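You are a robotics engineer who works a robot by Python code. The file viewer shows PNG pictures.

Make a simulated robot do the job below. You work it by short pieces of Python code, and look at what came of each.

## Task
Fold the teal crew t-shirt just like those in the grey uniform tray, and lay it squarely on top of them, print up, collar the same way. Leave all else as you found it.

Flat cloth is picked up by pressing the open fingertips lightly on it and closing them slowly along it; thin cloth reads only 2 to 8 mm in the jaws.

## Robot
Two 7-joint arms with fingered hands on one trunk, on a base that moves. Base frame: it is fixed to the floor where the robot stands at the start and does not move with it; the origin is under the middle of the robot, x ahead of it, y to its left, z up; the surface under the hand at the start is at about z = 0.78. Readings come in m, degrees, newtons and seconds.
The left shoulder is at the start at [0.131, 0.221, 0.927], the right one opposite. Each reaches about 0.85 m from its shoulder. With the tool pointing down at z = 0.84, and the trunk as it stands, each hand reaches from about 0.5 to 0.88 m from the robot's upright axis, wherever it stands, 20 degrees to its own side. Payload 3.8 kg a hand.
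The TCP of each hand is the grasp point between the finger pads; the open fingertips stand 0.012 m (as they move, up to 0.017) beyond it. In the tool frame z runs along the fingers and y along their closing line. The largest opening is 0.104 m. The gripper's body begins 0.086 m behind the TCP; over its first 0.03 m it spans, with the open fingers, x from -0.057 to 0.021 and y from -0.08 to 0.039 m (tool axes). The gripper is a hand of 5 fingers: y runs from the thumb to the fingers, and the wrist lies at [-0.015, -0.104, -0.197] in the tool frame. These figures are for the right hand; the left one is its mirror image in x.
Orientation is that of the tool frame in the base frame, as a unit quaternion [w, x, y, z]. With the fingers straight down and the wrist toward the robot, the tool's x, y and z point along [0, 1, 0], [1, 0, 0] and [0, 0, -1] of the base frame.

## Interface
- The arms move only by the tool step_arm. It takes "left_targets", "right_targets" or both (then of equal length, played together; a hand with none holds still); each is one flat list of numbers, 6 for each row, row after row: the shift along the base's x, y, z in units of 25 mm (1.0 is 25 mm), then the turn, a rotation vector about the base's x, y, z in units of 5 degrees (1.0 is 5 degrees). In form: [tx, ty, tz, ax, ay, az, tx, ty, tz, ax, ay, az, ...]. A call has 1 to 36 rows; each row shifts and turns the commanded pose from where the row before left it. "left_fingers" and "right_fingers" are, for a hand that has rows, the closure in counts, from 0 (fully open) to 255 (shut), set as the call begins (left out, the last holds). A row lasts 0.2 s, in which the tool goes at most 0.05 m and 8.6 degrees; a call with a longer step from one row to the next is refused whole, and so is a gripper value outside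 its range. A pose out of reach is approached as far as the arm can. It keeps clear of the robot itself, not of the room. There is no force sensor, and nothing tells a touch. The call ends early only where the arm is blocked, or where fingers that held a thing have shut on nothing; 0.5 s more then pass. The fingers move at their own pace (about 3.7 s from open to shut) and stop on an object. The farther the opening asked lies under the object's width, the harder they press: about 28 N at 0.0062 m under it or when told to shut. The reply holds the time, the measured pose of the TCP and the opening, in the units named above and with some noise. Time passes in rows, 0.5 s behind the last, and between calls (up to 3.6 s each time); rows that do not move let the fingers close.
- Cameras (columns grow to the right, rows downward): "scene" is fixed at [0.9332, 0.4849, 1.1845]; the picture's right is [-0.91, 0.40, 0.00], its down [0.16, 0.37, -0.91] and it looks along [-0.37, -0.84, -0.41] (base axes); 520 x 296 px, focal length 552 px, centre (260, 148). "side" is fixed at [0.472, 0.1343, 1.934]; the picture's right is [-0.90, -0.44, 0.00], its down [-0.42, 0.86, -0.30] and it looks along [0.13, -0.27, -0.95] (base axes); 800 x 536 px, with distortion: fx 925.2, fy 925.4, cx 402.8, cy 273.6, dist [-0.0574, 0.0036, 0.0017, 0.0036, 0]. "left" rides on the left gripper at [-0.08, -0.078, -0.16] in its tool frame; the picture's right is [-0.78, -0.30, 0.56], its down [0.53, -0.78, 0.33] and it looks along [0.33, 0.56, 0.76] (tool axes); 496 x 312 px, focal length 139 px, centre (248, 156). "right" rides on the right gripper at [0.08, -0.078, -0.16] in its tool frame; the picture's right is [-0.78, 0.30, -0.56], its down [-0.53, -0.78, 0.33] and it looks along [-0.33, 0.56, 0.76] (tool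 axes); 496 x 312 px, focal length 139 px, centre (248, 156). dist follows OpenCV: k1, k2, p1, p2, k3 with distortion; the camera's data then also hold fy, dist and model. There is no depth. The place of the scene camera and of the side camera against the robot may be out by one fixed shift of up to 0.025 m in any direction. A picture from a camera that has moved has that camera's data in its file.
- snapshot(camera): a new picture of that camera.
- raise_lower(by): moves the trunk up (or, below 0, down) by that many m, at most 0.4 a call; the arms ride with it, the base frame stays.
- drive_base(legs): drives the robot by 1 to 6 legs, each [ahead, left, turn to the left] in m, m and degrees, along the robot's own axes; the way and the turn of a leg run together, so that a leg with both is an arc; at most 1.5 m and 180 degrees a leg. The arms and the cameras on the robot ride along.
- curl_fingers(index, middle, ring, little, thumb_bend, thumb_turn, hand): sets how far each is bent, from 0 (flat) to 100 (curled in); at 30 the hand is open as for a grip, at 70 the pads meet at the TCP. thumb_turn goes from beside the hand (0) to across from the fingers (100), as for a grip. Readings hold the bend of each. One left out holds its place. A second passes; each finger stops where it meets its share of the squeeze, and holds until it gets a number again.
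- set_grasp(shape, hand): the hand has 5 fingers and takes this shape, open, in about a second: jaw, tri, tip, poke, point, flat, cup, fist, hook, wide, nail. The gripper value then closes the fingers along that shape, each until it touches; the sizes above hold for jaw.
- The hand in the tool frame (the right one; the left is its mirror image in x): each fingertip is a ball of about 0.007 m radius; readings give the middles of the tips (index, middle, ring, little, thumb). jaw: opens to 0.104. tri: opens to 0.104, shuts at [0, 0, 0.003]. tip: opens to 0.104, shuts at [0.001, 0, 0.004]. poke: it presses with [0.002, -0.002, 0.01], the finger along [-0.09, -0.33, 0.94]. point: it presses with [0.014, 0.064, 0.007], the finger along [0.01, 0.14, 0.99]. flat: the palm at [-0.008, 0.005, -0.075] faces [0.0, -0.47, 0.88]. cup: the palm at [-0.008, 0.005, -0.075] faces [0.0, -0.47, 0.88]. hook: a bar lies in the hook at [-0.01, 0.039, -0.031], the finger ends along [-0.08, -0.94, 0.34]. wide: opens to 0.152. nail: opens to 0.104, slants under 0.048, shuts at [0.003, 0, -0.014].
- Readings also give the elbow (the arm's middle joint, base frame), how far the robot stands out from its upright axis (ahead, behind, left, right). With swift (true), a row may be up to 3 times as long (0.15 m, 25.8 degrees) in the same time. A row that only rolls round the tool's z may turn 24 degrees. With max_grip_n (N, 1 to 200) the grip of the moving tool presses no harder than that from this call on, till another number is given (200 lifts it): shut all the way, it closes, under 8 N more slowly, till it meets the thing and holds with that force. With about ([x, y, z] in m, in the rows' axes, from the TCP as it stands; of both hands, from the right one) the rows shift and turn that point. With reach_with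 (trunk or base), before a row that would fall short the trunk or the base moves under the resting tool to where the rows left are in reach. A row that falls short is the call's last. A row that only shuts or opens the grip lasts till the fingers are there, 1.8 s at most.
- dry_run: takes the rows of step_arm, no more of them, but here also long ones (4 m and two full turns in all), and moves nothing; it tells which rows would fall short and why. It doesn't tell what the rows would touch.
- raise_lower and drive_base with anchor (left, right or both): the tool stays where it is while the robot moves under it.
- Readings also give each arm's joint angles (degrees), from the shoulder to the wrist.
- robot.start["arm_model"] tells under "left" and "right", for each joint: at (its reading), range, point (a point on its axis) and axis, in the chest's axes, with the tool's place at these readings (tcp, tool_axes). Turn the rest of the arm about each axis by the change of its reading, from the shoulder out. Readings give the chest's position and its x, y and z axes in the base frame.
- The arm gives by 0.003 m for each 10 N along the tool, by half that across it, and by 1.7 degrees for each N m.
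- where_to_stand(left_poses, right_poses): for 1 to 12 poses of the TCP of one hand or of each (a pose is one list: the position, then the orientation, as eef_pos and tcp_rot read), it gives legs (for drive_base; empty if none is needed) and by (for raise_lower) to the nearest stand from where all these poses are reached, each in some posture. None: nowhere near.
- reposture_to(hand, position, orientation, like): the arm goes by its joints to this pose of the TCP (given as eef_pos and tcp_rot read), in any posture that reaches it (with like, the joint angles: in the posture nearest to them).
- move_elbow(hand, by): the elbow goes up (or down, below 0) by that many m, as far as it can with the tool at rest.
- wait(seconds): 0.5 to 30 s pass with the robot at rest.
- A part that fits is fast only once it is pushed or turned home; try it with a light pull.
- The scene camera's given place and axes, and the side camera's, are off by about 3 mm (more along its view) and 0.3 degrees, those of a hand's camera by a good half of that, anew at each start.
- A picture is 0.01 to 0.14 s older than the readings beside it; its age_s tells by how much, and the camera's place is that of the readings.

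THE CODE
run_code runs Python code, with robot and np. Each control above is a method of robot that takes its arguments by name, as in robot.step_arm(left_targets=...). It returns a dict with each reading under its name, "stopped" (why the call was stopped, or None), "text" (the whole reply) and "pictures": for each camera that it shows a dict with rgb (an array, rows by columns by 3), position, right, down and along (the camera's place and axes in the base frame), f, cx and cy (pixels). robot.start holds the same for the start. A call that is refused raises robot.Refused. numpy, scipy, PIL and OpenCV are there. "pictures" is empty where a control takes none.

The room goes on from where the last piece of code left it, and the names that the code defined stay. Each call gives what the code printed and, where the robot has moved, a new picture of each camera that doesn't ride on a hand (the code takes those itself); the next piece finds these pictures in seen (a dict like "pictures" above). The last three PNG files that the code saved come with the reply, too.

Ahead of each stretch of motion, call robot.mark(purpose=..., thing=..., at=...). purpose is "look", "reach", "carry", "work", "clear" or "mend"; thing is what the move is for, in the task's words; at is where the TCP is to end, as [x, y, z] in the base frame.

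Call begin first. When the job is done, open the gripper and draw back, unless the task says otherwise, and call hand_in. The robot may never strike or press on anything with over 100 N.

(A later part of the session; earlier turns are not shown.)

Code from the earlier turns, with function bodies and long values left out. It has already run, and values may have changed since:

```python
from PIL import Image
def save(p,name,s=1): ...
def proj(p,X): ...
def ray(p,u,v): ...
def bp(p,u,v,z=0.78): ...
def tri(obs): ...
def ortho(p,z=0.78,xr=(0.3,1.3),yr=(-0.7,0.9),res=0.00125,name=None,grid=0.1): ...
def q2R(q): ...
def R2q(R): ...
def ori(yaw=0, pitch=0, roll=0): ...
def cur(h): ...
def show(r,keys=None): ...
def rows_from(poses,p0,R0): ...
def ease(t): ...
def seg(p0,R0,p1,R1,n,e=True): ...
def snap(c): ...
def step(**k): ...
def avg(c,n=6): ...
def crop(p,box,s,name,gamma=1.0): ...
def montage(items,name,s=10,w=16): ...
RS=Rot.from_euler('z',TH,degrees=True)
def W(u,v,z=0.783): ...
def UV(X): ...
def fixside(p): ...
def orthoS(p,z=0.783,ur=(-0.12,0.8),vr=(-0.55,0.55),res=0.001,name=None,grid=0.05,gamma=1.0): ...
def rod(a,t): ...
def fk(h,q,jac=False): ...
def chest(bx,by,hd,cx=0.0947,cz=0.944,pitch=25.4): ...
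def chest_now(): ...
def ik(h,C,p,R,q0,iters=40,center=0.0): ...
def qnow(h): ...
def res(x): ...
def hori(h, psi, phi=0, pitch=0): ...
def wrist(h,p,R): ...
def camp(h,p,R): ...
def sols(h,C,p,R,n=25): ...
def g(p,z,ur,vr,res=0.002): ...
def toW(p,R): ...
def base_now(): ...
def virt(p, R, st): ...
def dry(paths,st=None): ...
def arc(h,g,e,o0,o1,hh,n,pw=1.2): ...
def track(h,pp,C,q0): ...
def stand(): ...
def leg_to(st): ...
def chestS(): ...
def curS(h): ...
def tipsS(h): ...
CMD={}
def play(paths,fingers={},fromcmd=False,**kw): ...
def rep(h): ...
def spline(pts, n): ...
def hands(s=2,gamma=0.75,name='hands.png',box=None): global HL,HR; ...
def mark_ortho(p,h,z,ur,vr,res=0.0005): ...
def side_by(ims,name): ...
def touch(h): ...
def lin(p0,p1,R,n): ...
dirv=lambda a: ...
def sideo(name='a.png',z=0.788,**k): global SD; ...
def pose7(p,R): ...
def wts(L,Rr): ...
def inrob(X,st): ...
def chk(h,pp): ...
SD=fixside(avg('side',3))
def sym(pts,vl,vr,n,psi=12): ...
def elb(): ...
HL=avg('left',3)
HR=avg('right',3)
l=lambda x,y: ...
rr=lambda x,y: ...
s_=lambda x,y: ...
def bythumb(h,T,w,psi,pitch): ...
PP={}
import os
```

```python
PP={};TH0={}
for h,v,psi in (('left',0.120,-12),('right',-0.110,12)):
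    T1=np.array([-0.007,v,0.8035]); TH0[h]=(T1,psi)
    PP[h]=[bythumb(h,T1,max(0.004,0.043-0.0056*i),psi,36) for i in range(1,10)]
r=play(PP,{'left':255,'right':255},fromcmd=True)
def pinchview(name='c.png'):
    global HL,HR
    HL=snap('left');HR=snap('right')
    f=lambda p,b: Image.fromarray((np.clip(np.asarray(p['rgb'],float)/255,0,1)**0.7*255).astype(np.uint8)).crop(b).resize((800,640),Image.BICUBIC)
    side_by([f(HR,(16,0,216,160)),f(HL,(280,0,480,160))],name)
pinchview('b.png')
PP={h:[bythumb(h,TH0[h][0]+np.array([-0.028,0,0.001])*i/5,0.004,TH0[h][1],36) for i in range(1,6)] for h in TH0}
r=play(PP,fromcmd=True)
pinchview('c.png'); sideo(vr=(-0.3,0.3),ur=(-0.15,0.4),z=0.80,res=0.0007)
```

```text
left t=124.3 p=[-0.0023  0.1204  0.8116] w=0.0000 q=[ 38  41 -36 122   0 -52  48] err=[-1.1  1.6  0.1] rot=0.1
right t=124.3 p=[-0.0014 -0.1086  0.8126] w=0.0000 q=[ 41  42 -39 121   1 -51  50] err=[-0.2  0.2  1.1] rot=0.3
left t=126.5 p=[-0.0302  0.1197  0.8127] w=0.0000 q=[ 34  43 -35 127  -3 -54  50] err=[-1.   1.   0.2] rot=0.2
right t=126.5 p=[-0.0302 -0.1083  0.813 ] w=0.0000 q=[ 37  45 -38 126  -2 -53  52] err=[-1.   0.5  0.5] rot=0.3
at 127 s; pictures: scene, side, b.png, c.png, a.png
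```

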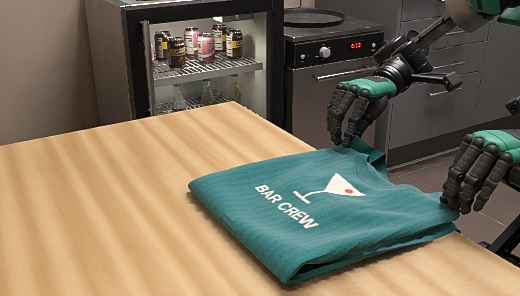

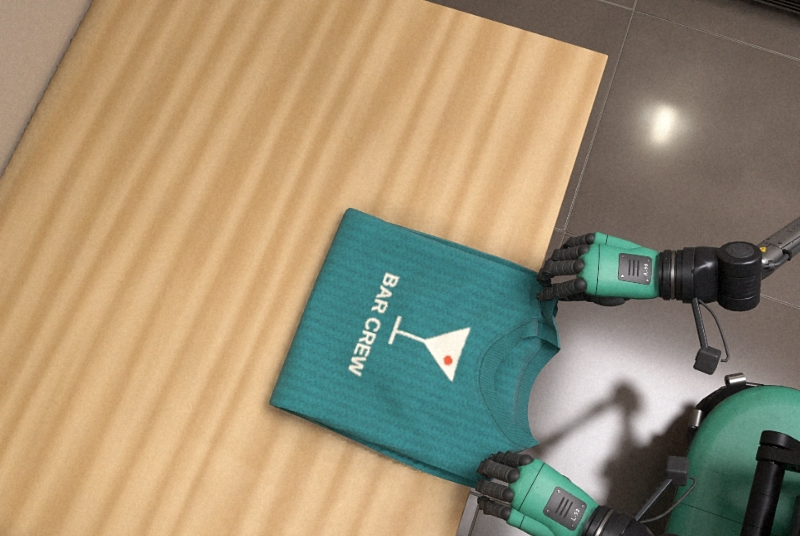

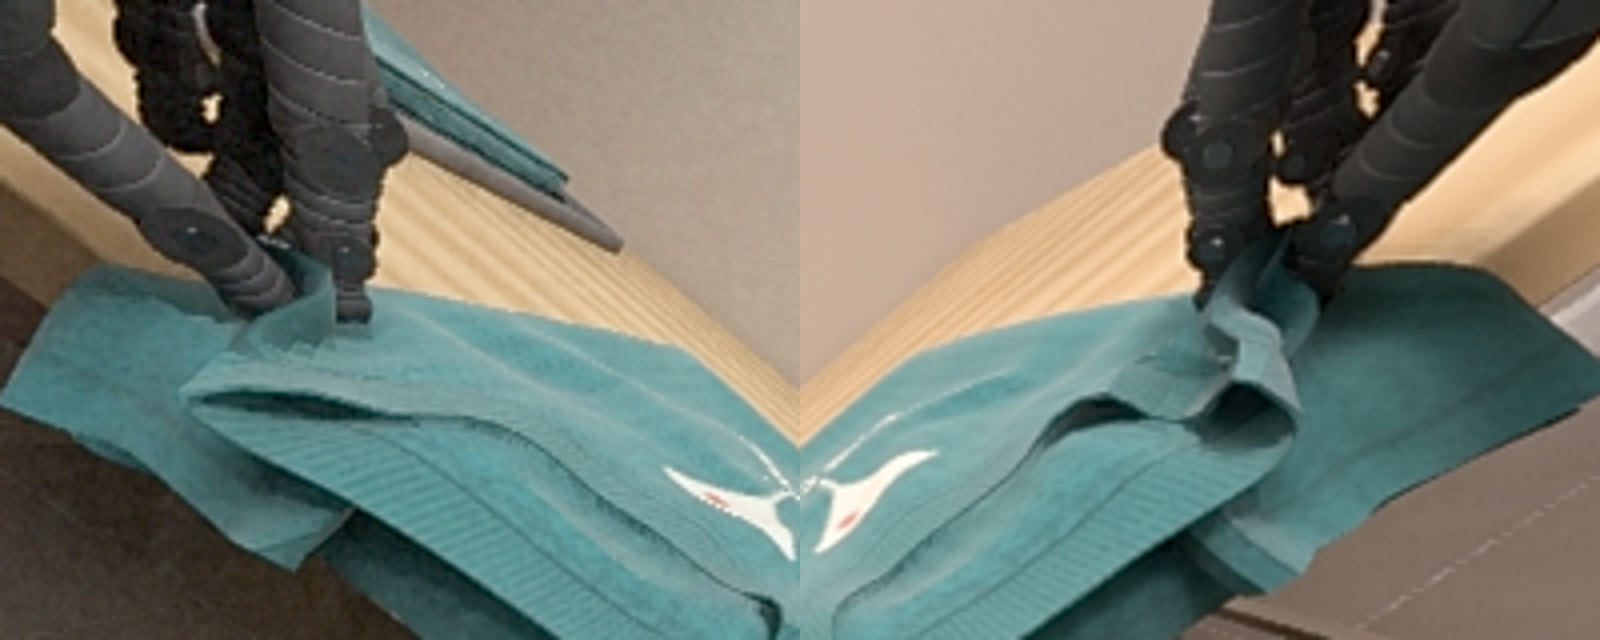

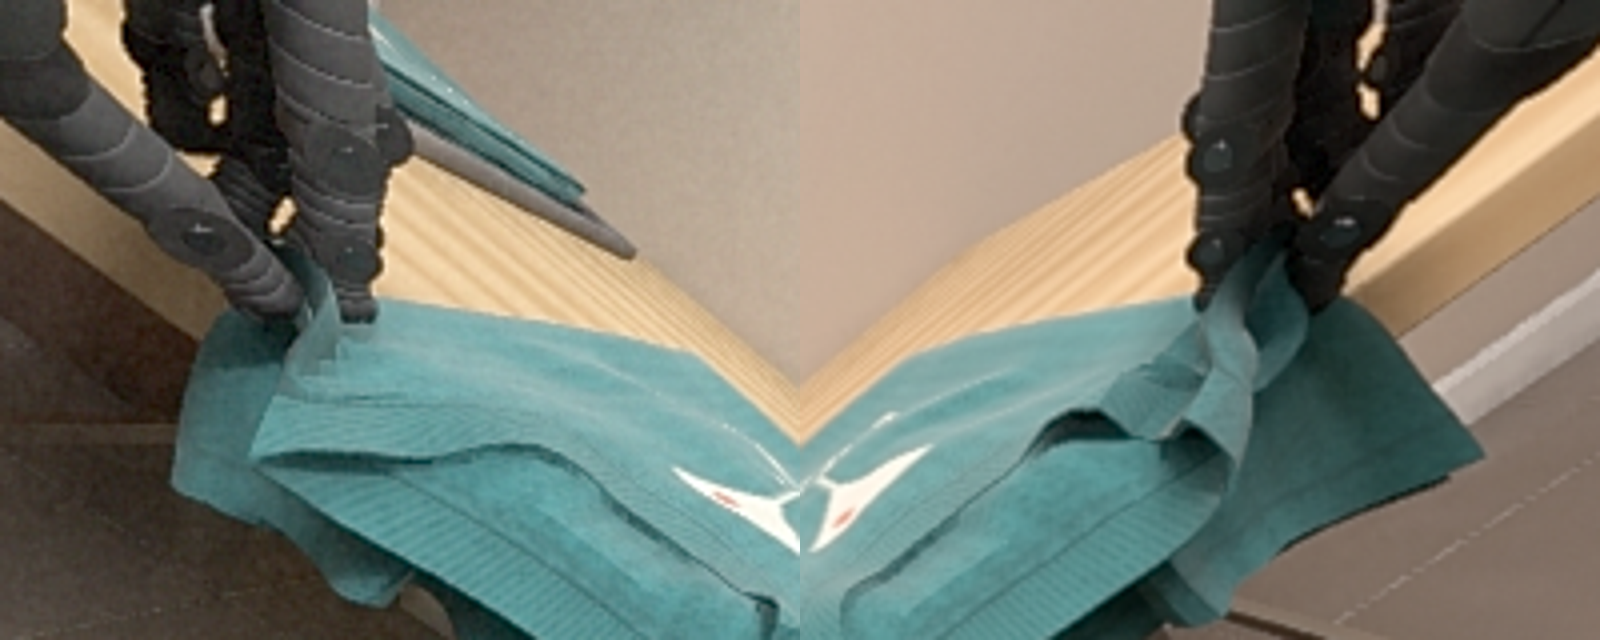

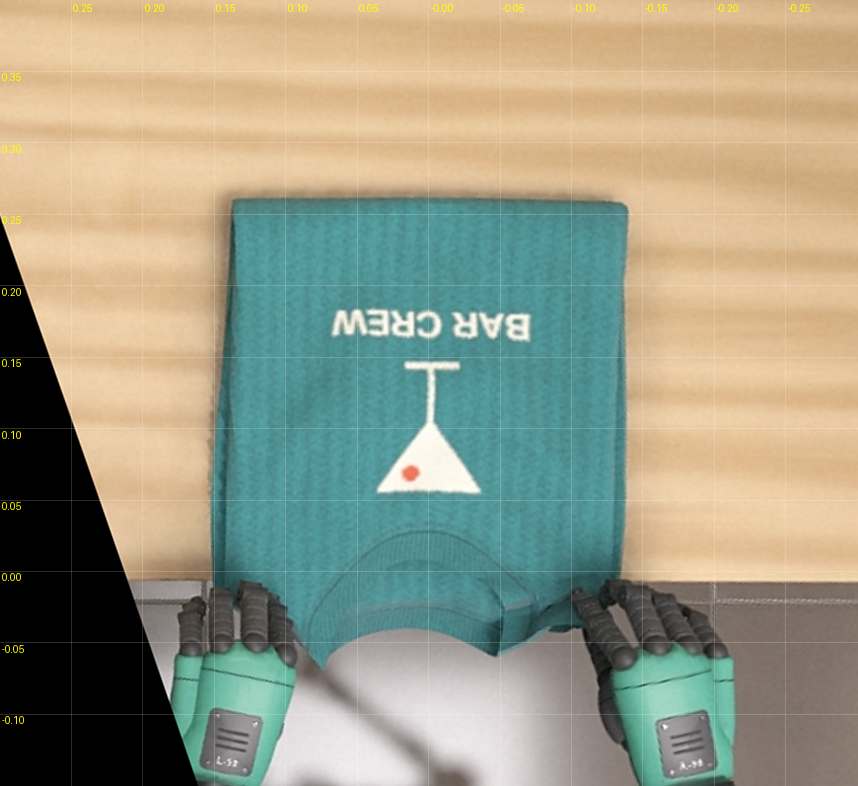

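```python
def feats():
    global SD
    SD=fixside(avg('side',2)); res=0.001
    im=np.asarray(orthoS(SD,0.80,(-0.1,0.4),(-0.2,0.2),res,grid=0),float)
    teal=(im[...,1]>im[...,0]+15)
    F=[0.4-res*np.argmax(teal[:,c]) for c in (100,200,300)]
    wh=(im[...,0]>170)&(im[...,2]>160)&(im[...,1]>170); wh[:int((0.4-F[1])/res)+8]=False; wh[:,:125]=False; wh[:,275:]=False; wh[390:]=False
    rows=np.where(wh.sum(1)>6)[0]
    print('F',np.round(F,3),'text far edge',round(0.4-res*rows.min(),3),'gap',round(F[1]-(0.4-res*rows.min()),3))
feats()
PP=sym([(-0.005,0.87,30),(0.045,0.955,20)],0.120,-0.112,9)
dry(PP); r=play(PP,fromcmd=True); feats()
PP=sym([(0.028,0.957,20)],0.120,-0.112,4); r=play(PP,fromcmd=True); feats()
hands(1.7)
```

```text
F [0.26  0.261 0.259] text far edge 0.183 gap 0.078
every row is in reach
left t=129.7 p=[0.044  0.1215 0.9548] w=0.0000 q=[ 72  31 -34 106  32 -81  30] err=[-1.   1.5 -0.2] rot=0.3
right t=129.7 p=[ 0.0446 -0.1115  0.9555] w=0.0000 q=[ 74  32 -37 105  34 -80  31] err=[-0.4  0.5  0.5] rot=0.1
F [0.261 0.262 0.259] text far edge 0.184 gap 0.078
left t=131.5 p=[0.0272 0.1214 0.9575] w=0.0000 q=[ 72  32 -35 110  33 -83  32] err=[-0.8  1.4  0.5] rot=0.2
right t=131.5 p=[ 0.0277 -0.1121  0.9577] w=0.0000 q=[ 74  34 -37 109  35 -81  33] err=[-0.3 -0.1  0.7] rot=0.3
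F [0.26  0.26  0.259] text far edge 0.179 gap 0.081
at 132 s; pictures: scene, side, hands.png
```

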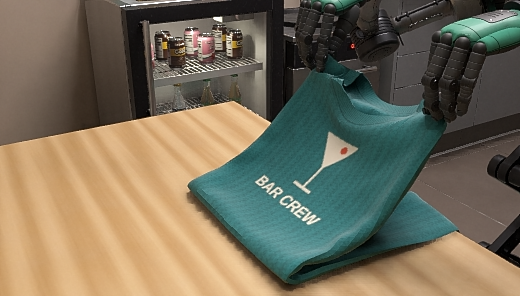

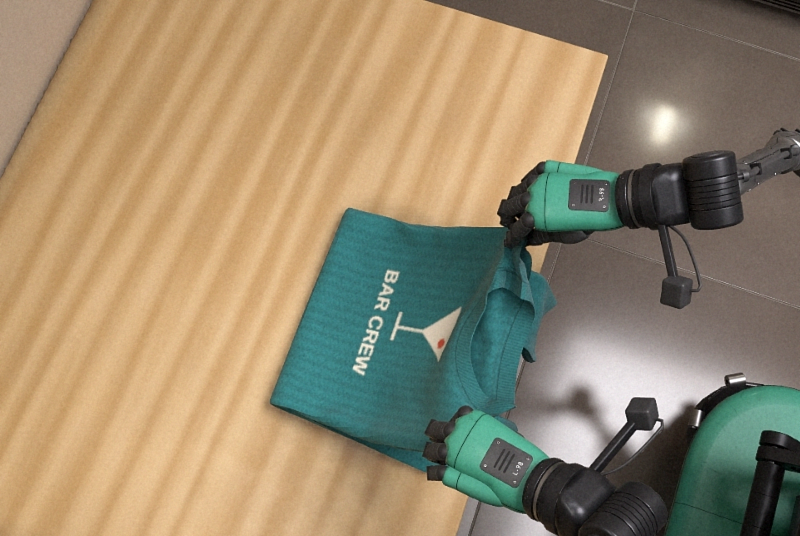

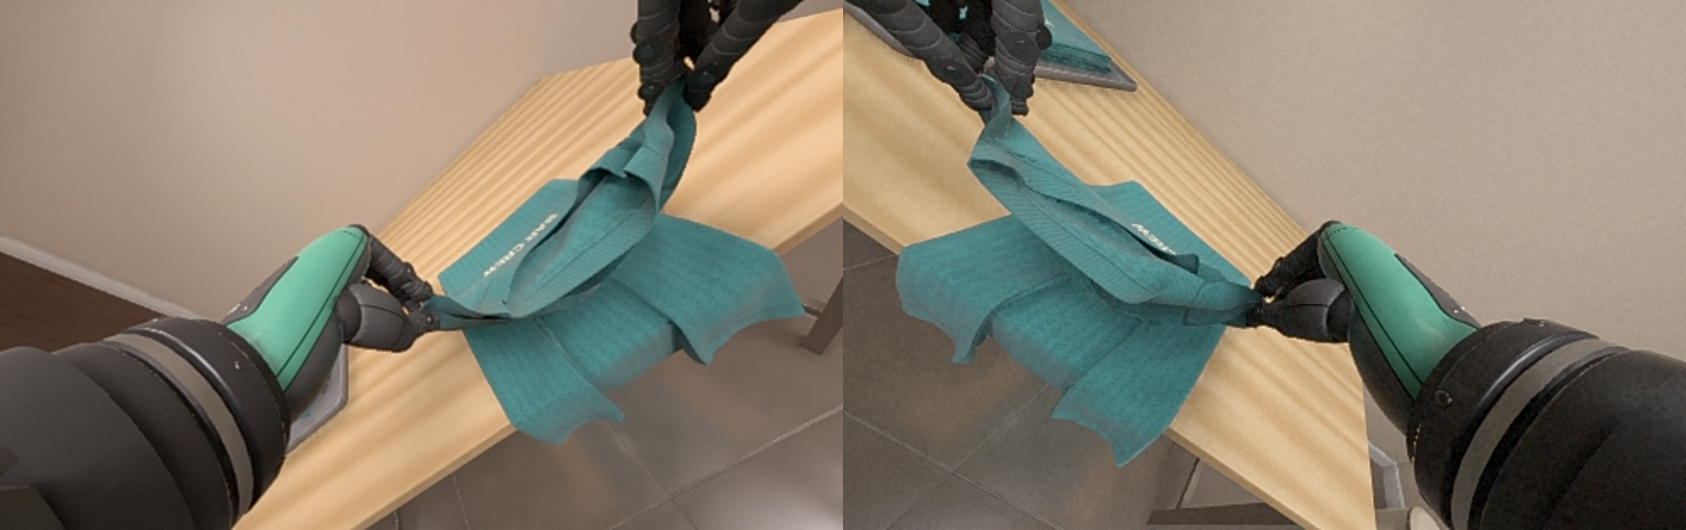

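```python
PP=sym([(0.024,0.985,20)],0.123,-0.115,5); r=play(PP,fromcmd=True); feats()
hands(1.7)
crop(avg('scene',3),(150,40,520,296),4,'b.png',0.7)
```

```text
left t=134.0 p=[0.0227 0.124  0.985 ] w=0.0000 q=[ 75  32 -33 110  35 -87  32] err=[-1.3  1.   0. ] rot=0.2
right t=134.0 p=[ 0.0234 -0.1139  0.9857] w=0.0000 q=[ 77  33 -36 109  37 -84  33] err=[-0.6  1.1  0.7] rot=0.3
F [0.246 0.247 0.242] text far edge 0.155 gap 0.092
at 134 s; pictures: scene, side, hands.png, b.png
```

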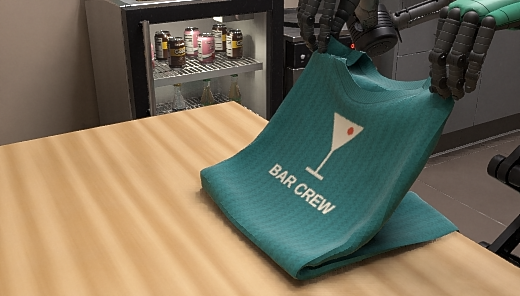

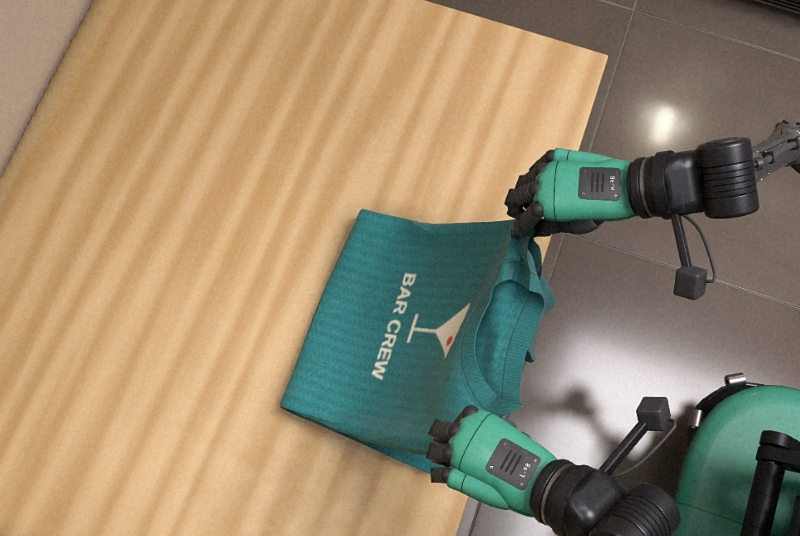

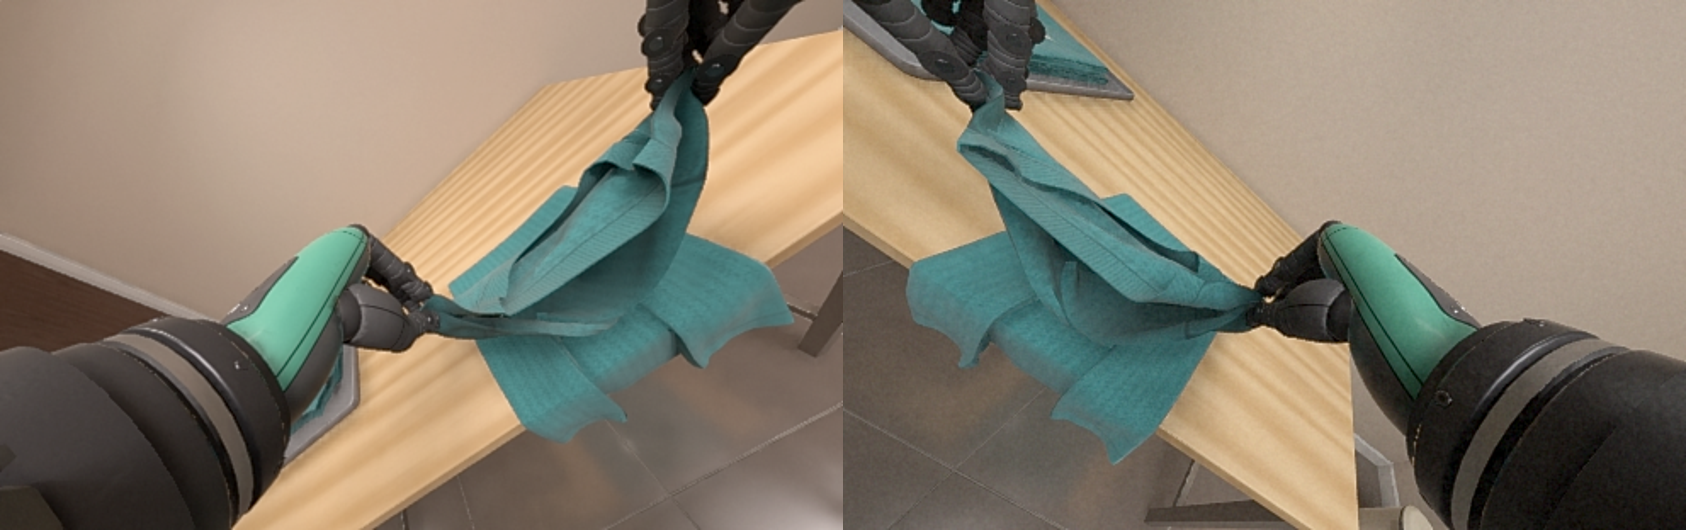

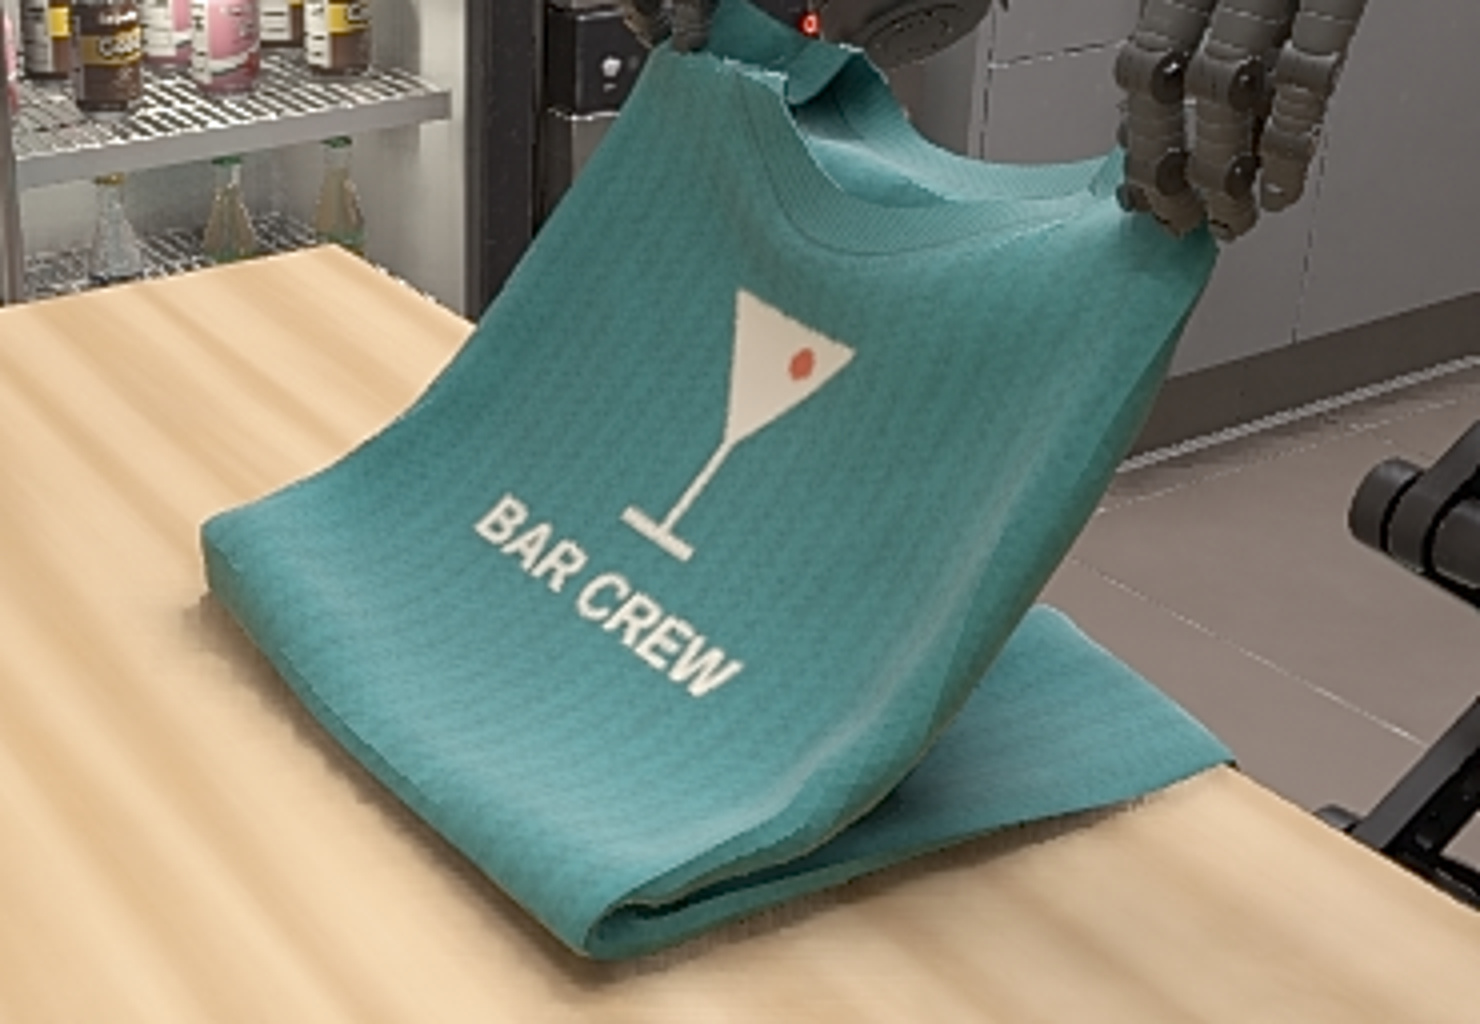

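```python
PP=sym([(0.005,0.93,25),(-0.025,0.865,35),(-0.052,0.812,50)],0.124,-0.116,11)
dry(PP); r=play(PP,fromcmd=True); feats(); elb()
hands(1.7); sideo(vr=(-0.3,0.3),ur=(-0.15,0.4),z=0.80,res=0.0007)
```

```text
every row is in reach
left t=136.9 p=[-0.0532  0.1258  0.8124] w=0.0000 q=[ 17  42 -30 130 -30 -39  64] err=[-1.2  1.8  0.4] rot=0.1
right t=136.9 p=[-0.0531 -0.1154  0.8129] w=0.0000 q=[ 20  44 -32 130 -30 -40  66] err=[-1.1  0.6  0.9] rot=0.3
F [0.246 0.247 0.24 ] text far edge 0.151 gap 0.096
elbows [array([-0.495,  0.414,  0.805]), array([-0.493, -0.405,  0.813])]
at 139 s; pictures: scene, side, hands.png, a.png
```

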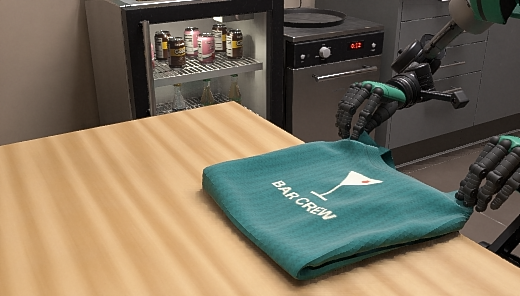

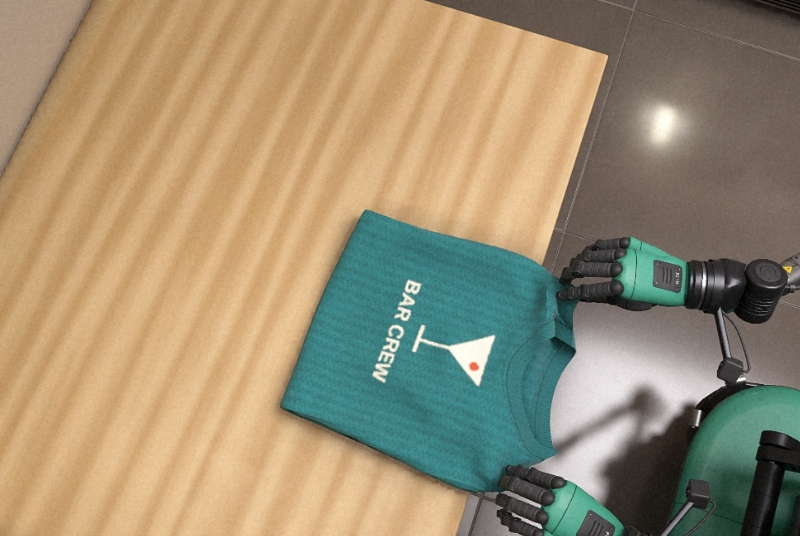

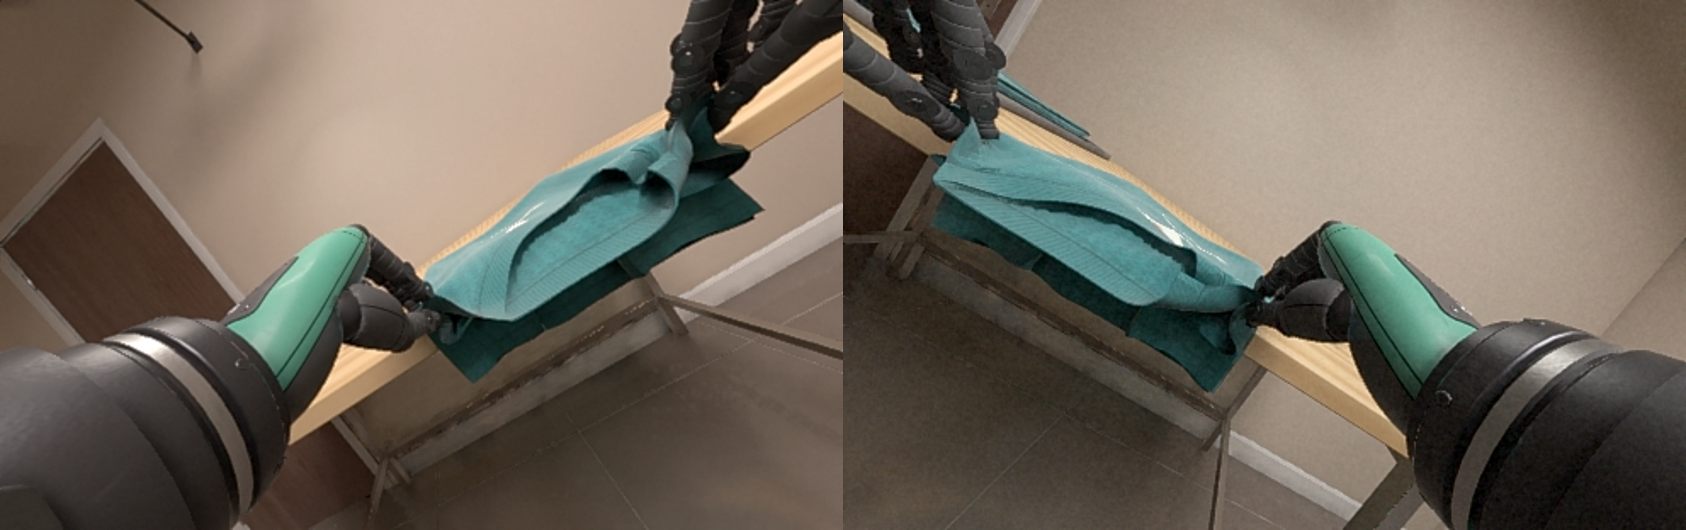

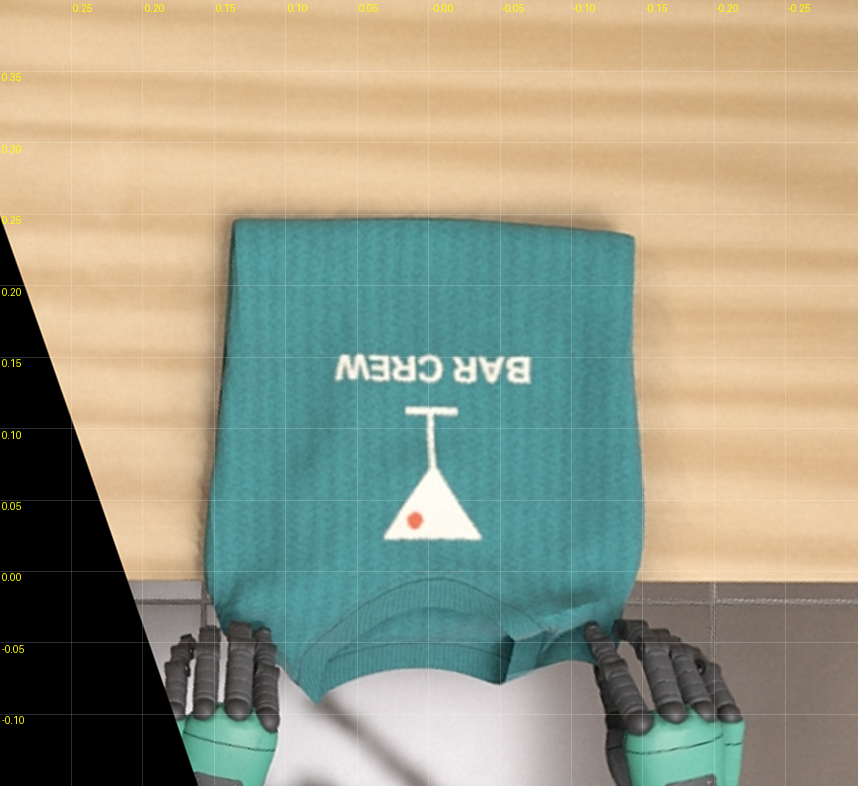

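```python
HL=avg('left',3);HR=avg('right',3)
crop(HL,(220,30,496,260),5,'a.png',0.55); crop(HR,(0,30,276,260),5,'b.png',0.55)
for k,o in {'hemL':[(HL,475/1.7,383/1.7),(HR,92/1.7,222/1.7)],'hemR':[(HL,763/1.7,210/1.7),(HR,367/1.7,390/1.7)]}.items():
    X,e=tri(o); print(k,UV(X).round(3),e)
def onu(p,x,y,u):
    o=UV(p['position']); d=RS.inv().apply(ray(p,x,y)); return (o+d*(u-o[0])/d[0]).round(3)
print('table lower edge',onu(HL,843/1.7,92/1.7,-0.008),onu(HL,300/1.7,428/1.7,-0.008),onu(HR,557/1.7,452/1.7,-0.008))
```

```text
hemL [-0.026  0.136  0.72 ] [array([0.4, 0.6]), array([ 0.8, -0.5])]
hemR [-0.04  -0.125  0.727] [array([1.2, 0.6]), array([ 0.5, -0.9])]
table lower edge [-0.008 -0.248  0.758] [-0.008  0.333  0.771] [-0.008 -0.358  0.758]
at 144 s; pictures: a.png, b.png
```

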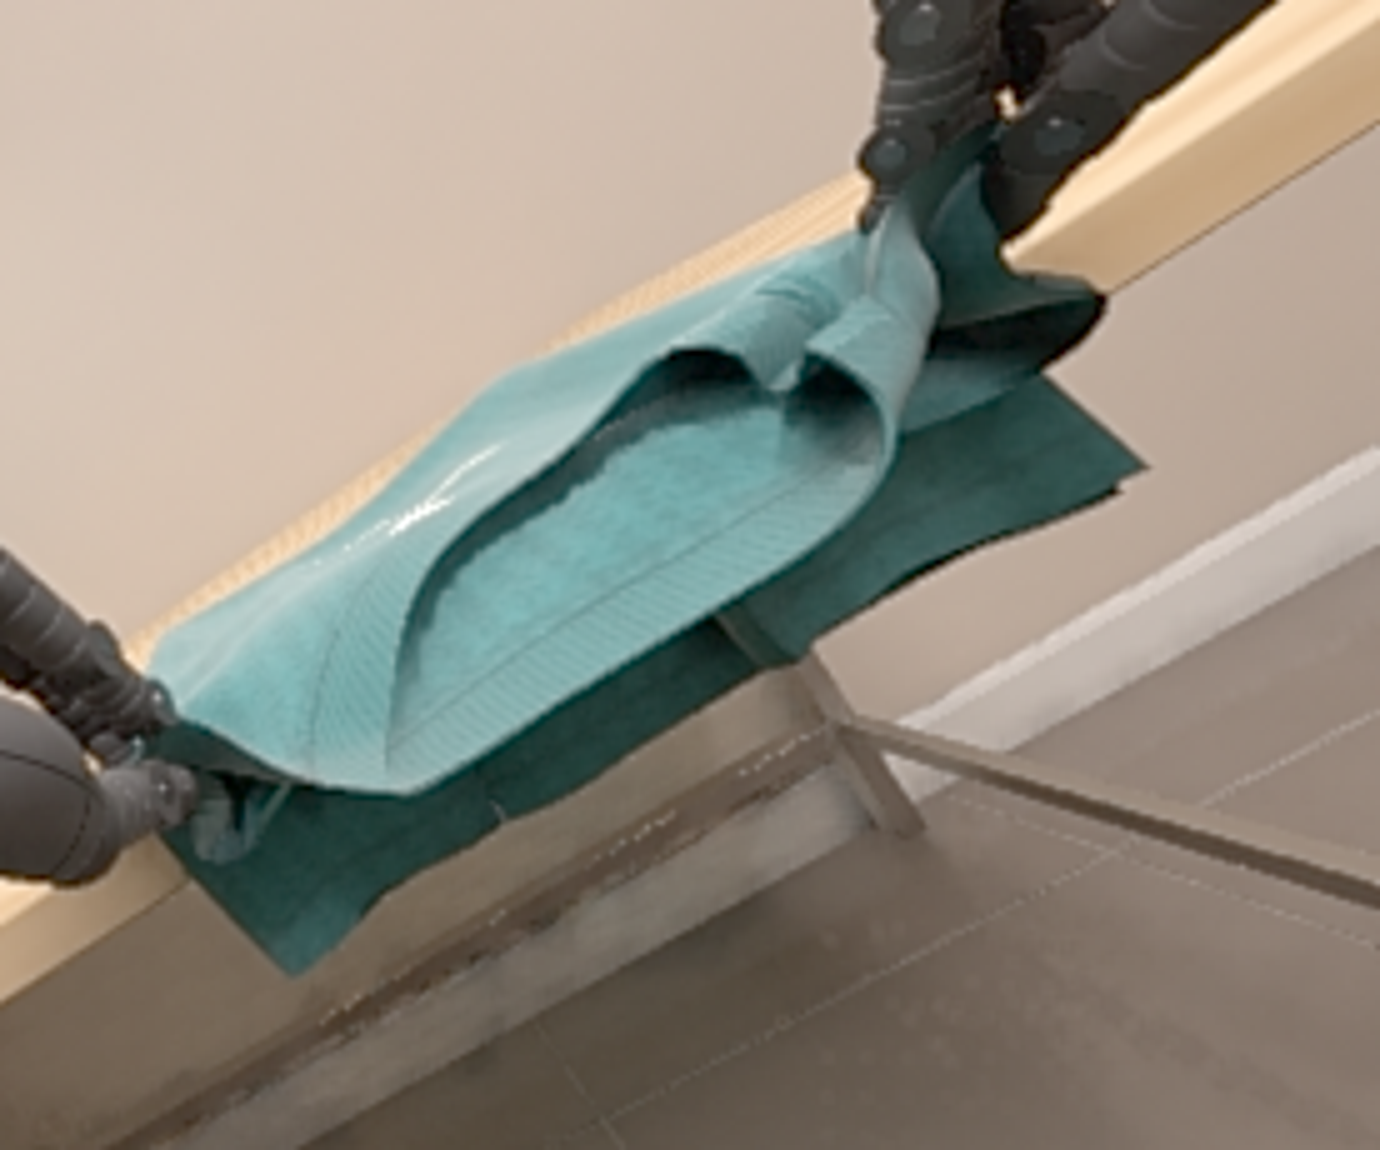

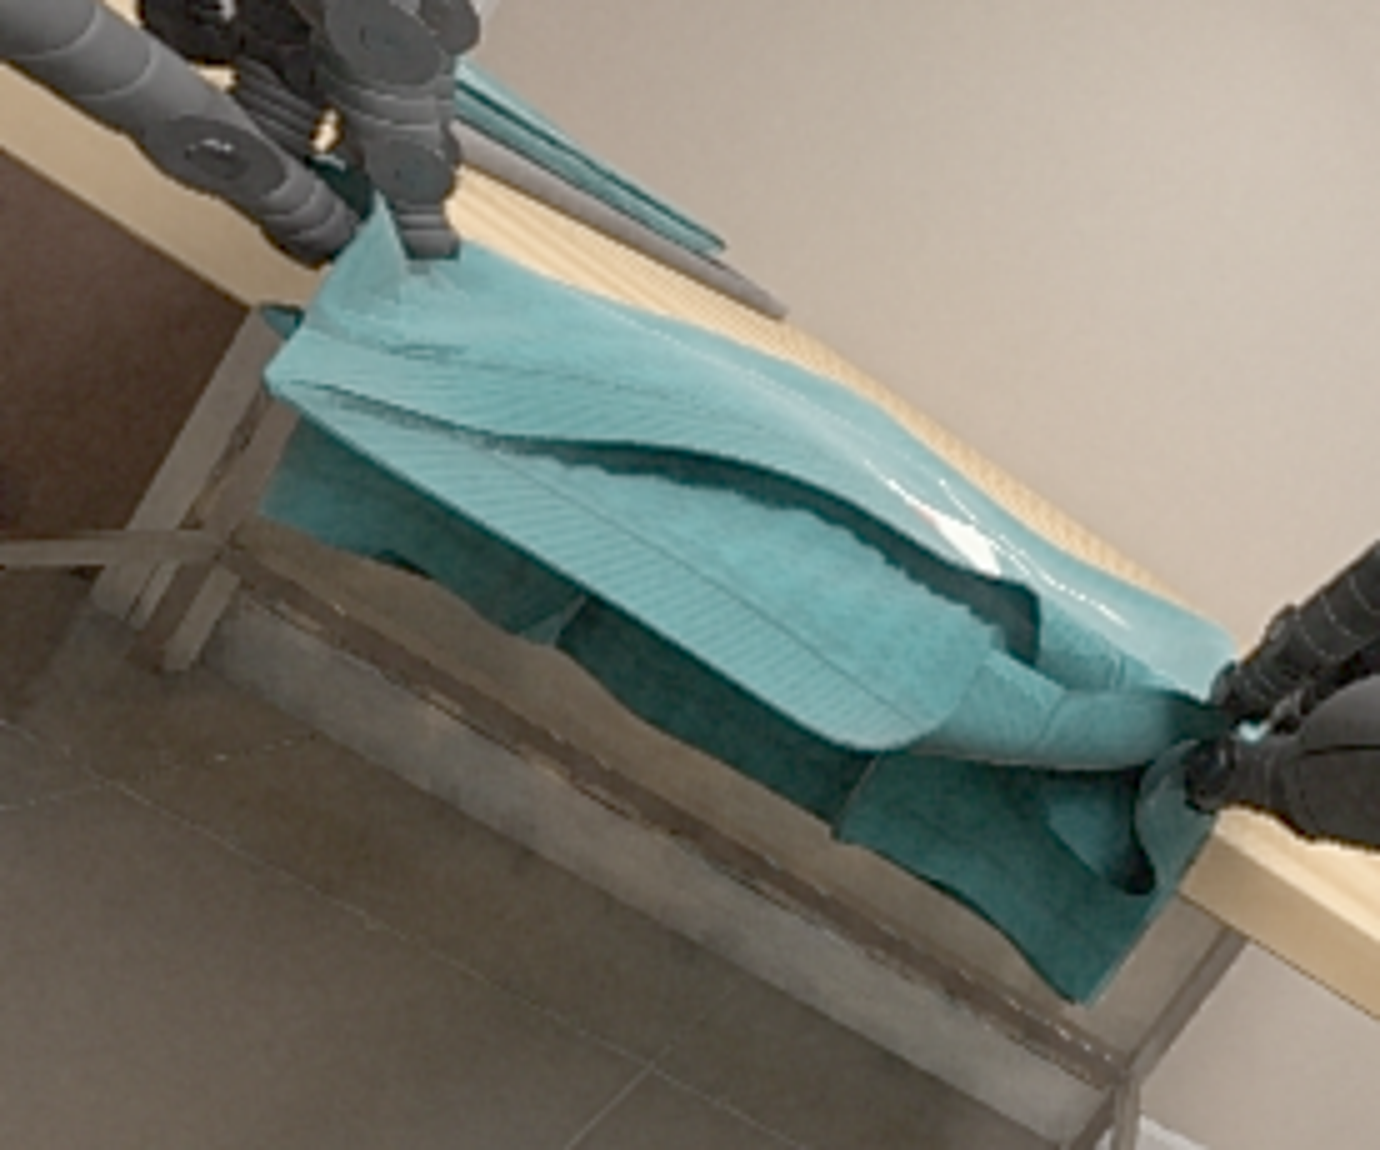

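```python
robot.mark(purpose='reach',thing='folded t-shirt, all layers at the collar end',at=[float(x) for x in W(-0.045,0.112,0.79)])
def byfing(h,T,w,psi,pitch):
    R=hori(h,psi,0,pitch); return np.array(T,float)-R.apply([0,(w/2+0.007),0.004]),R
PP={}
for h,v,psi in (('left',0.108,-12),('right',-0.100,12)):
    p,R=CMD[h]; T0=p+R.apply([0,0.007,0.004]); T1=np.array([-0.068,v,0.821]); o=[]
    for i in range(1,20):
        t=i/19; w=min(0.104,0.0056*max(0,i-0.5)); s=ease(min(1,max(0,(i-2)/15)))
        o.append(byfing(h,T0+(T1-T0)*s,w,psi,50+30*s))
    PP[h]=o
print('cam gap',np.linalg.norm(camp('left',*PP['left'][-1])-camp('right',*PP['right'][-1])))
dry(PP); r=play(PP,{'left':0,'right':0},fromcmd=True); feats(); elb()
for h in ('left','right'): print(tipsS(h).round(3))
hands(1.7); sideo(vr=(-0.3,0.3),ur=(-0.15,0.4),z=0.80,res=0.0007)
```

```text
cam gap 0.1285332964934866
every row is in reach
left t=148.8 p=[-0.0831  0.1126  0.7638] w=0.0969 q=[   7   31  -34  107 -125  -44  140] err=[-1.2  1.6  0. ] rot=0.1
right t=148.8 p=[-0.0829 -0.1027  0.7645] w=0.0965 q=[   9   33  -36  107 -123  -45  140] err=[-1.   0.3  0.7] rot=0.3
F [0.246 0.247 0.239] text far edge 0.151 gap 0.096
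elbows [array([-0.542,  0.366,  0.772]), array([-0.541, -0.356,  0.775])]
[[-0.071  0.104  0.821]
 [-0.067  0.12   0.822]
 [-0.068  0.137  0.823]
 [-0.083  0.157  0.822]
 [-0.092  0.114  0.706]]
[[-0.071 -0.094  0.822]
 [-0.067 -0.111  0.823]
 [-0.066 -0.127  0.823]
 [-0.083 -0.147  0.825]
 [-0.091 -0.105  0.705]]
at 151 s; pictures: scene, side, hands.png, a.png
```

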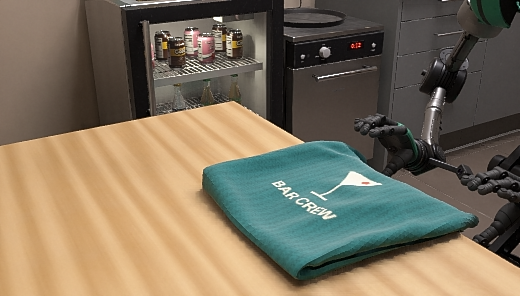

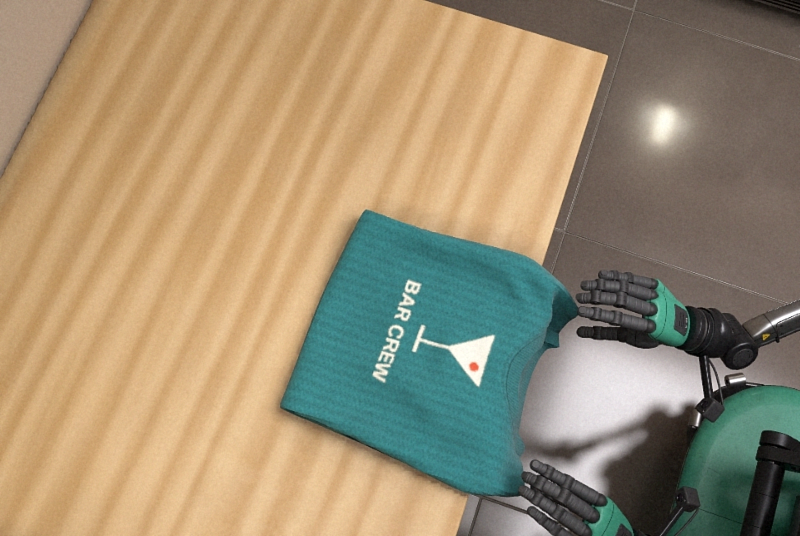

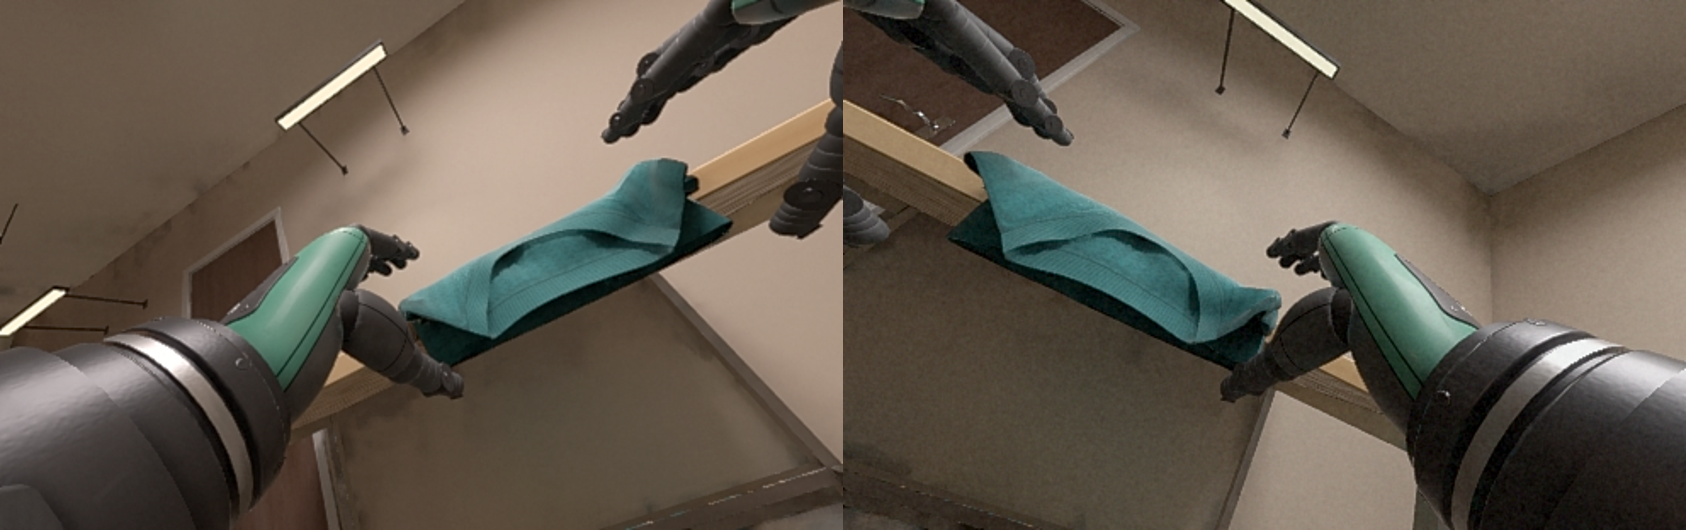

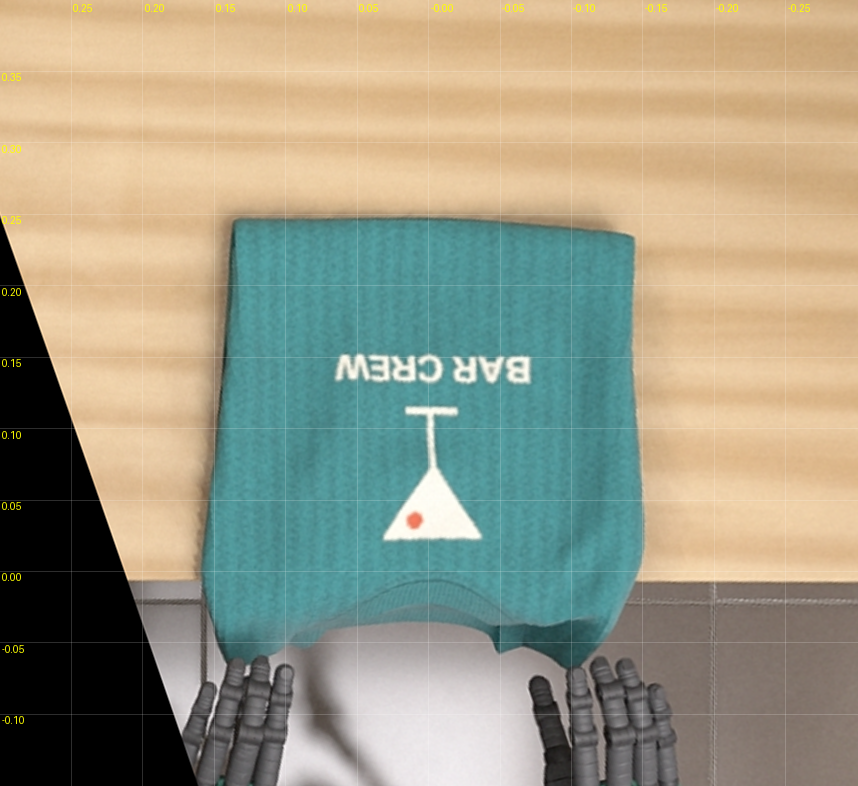

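```python
HL=avg('left',4);HR=avg('right',4)
crop(HL,(220,70,460,250),6,'a.png',0.5); crop(HR,(36,70,276,250),6,'b.png',0.5)
```

```text
at 155 s; pictures: a.png, b.png
```

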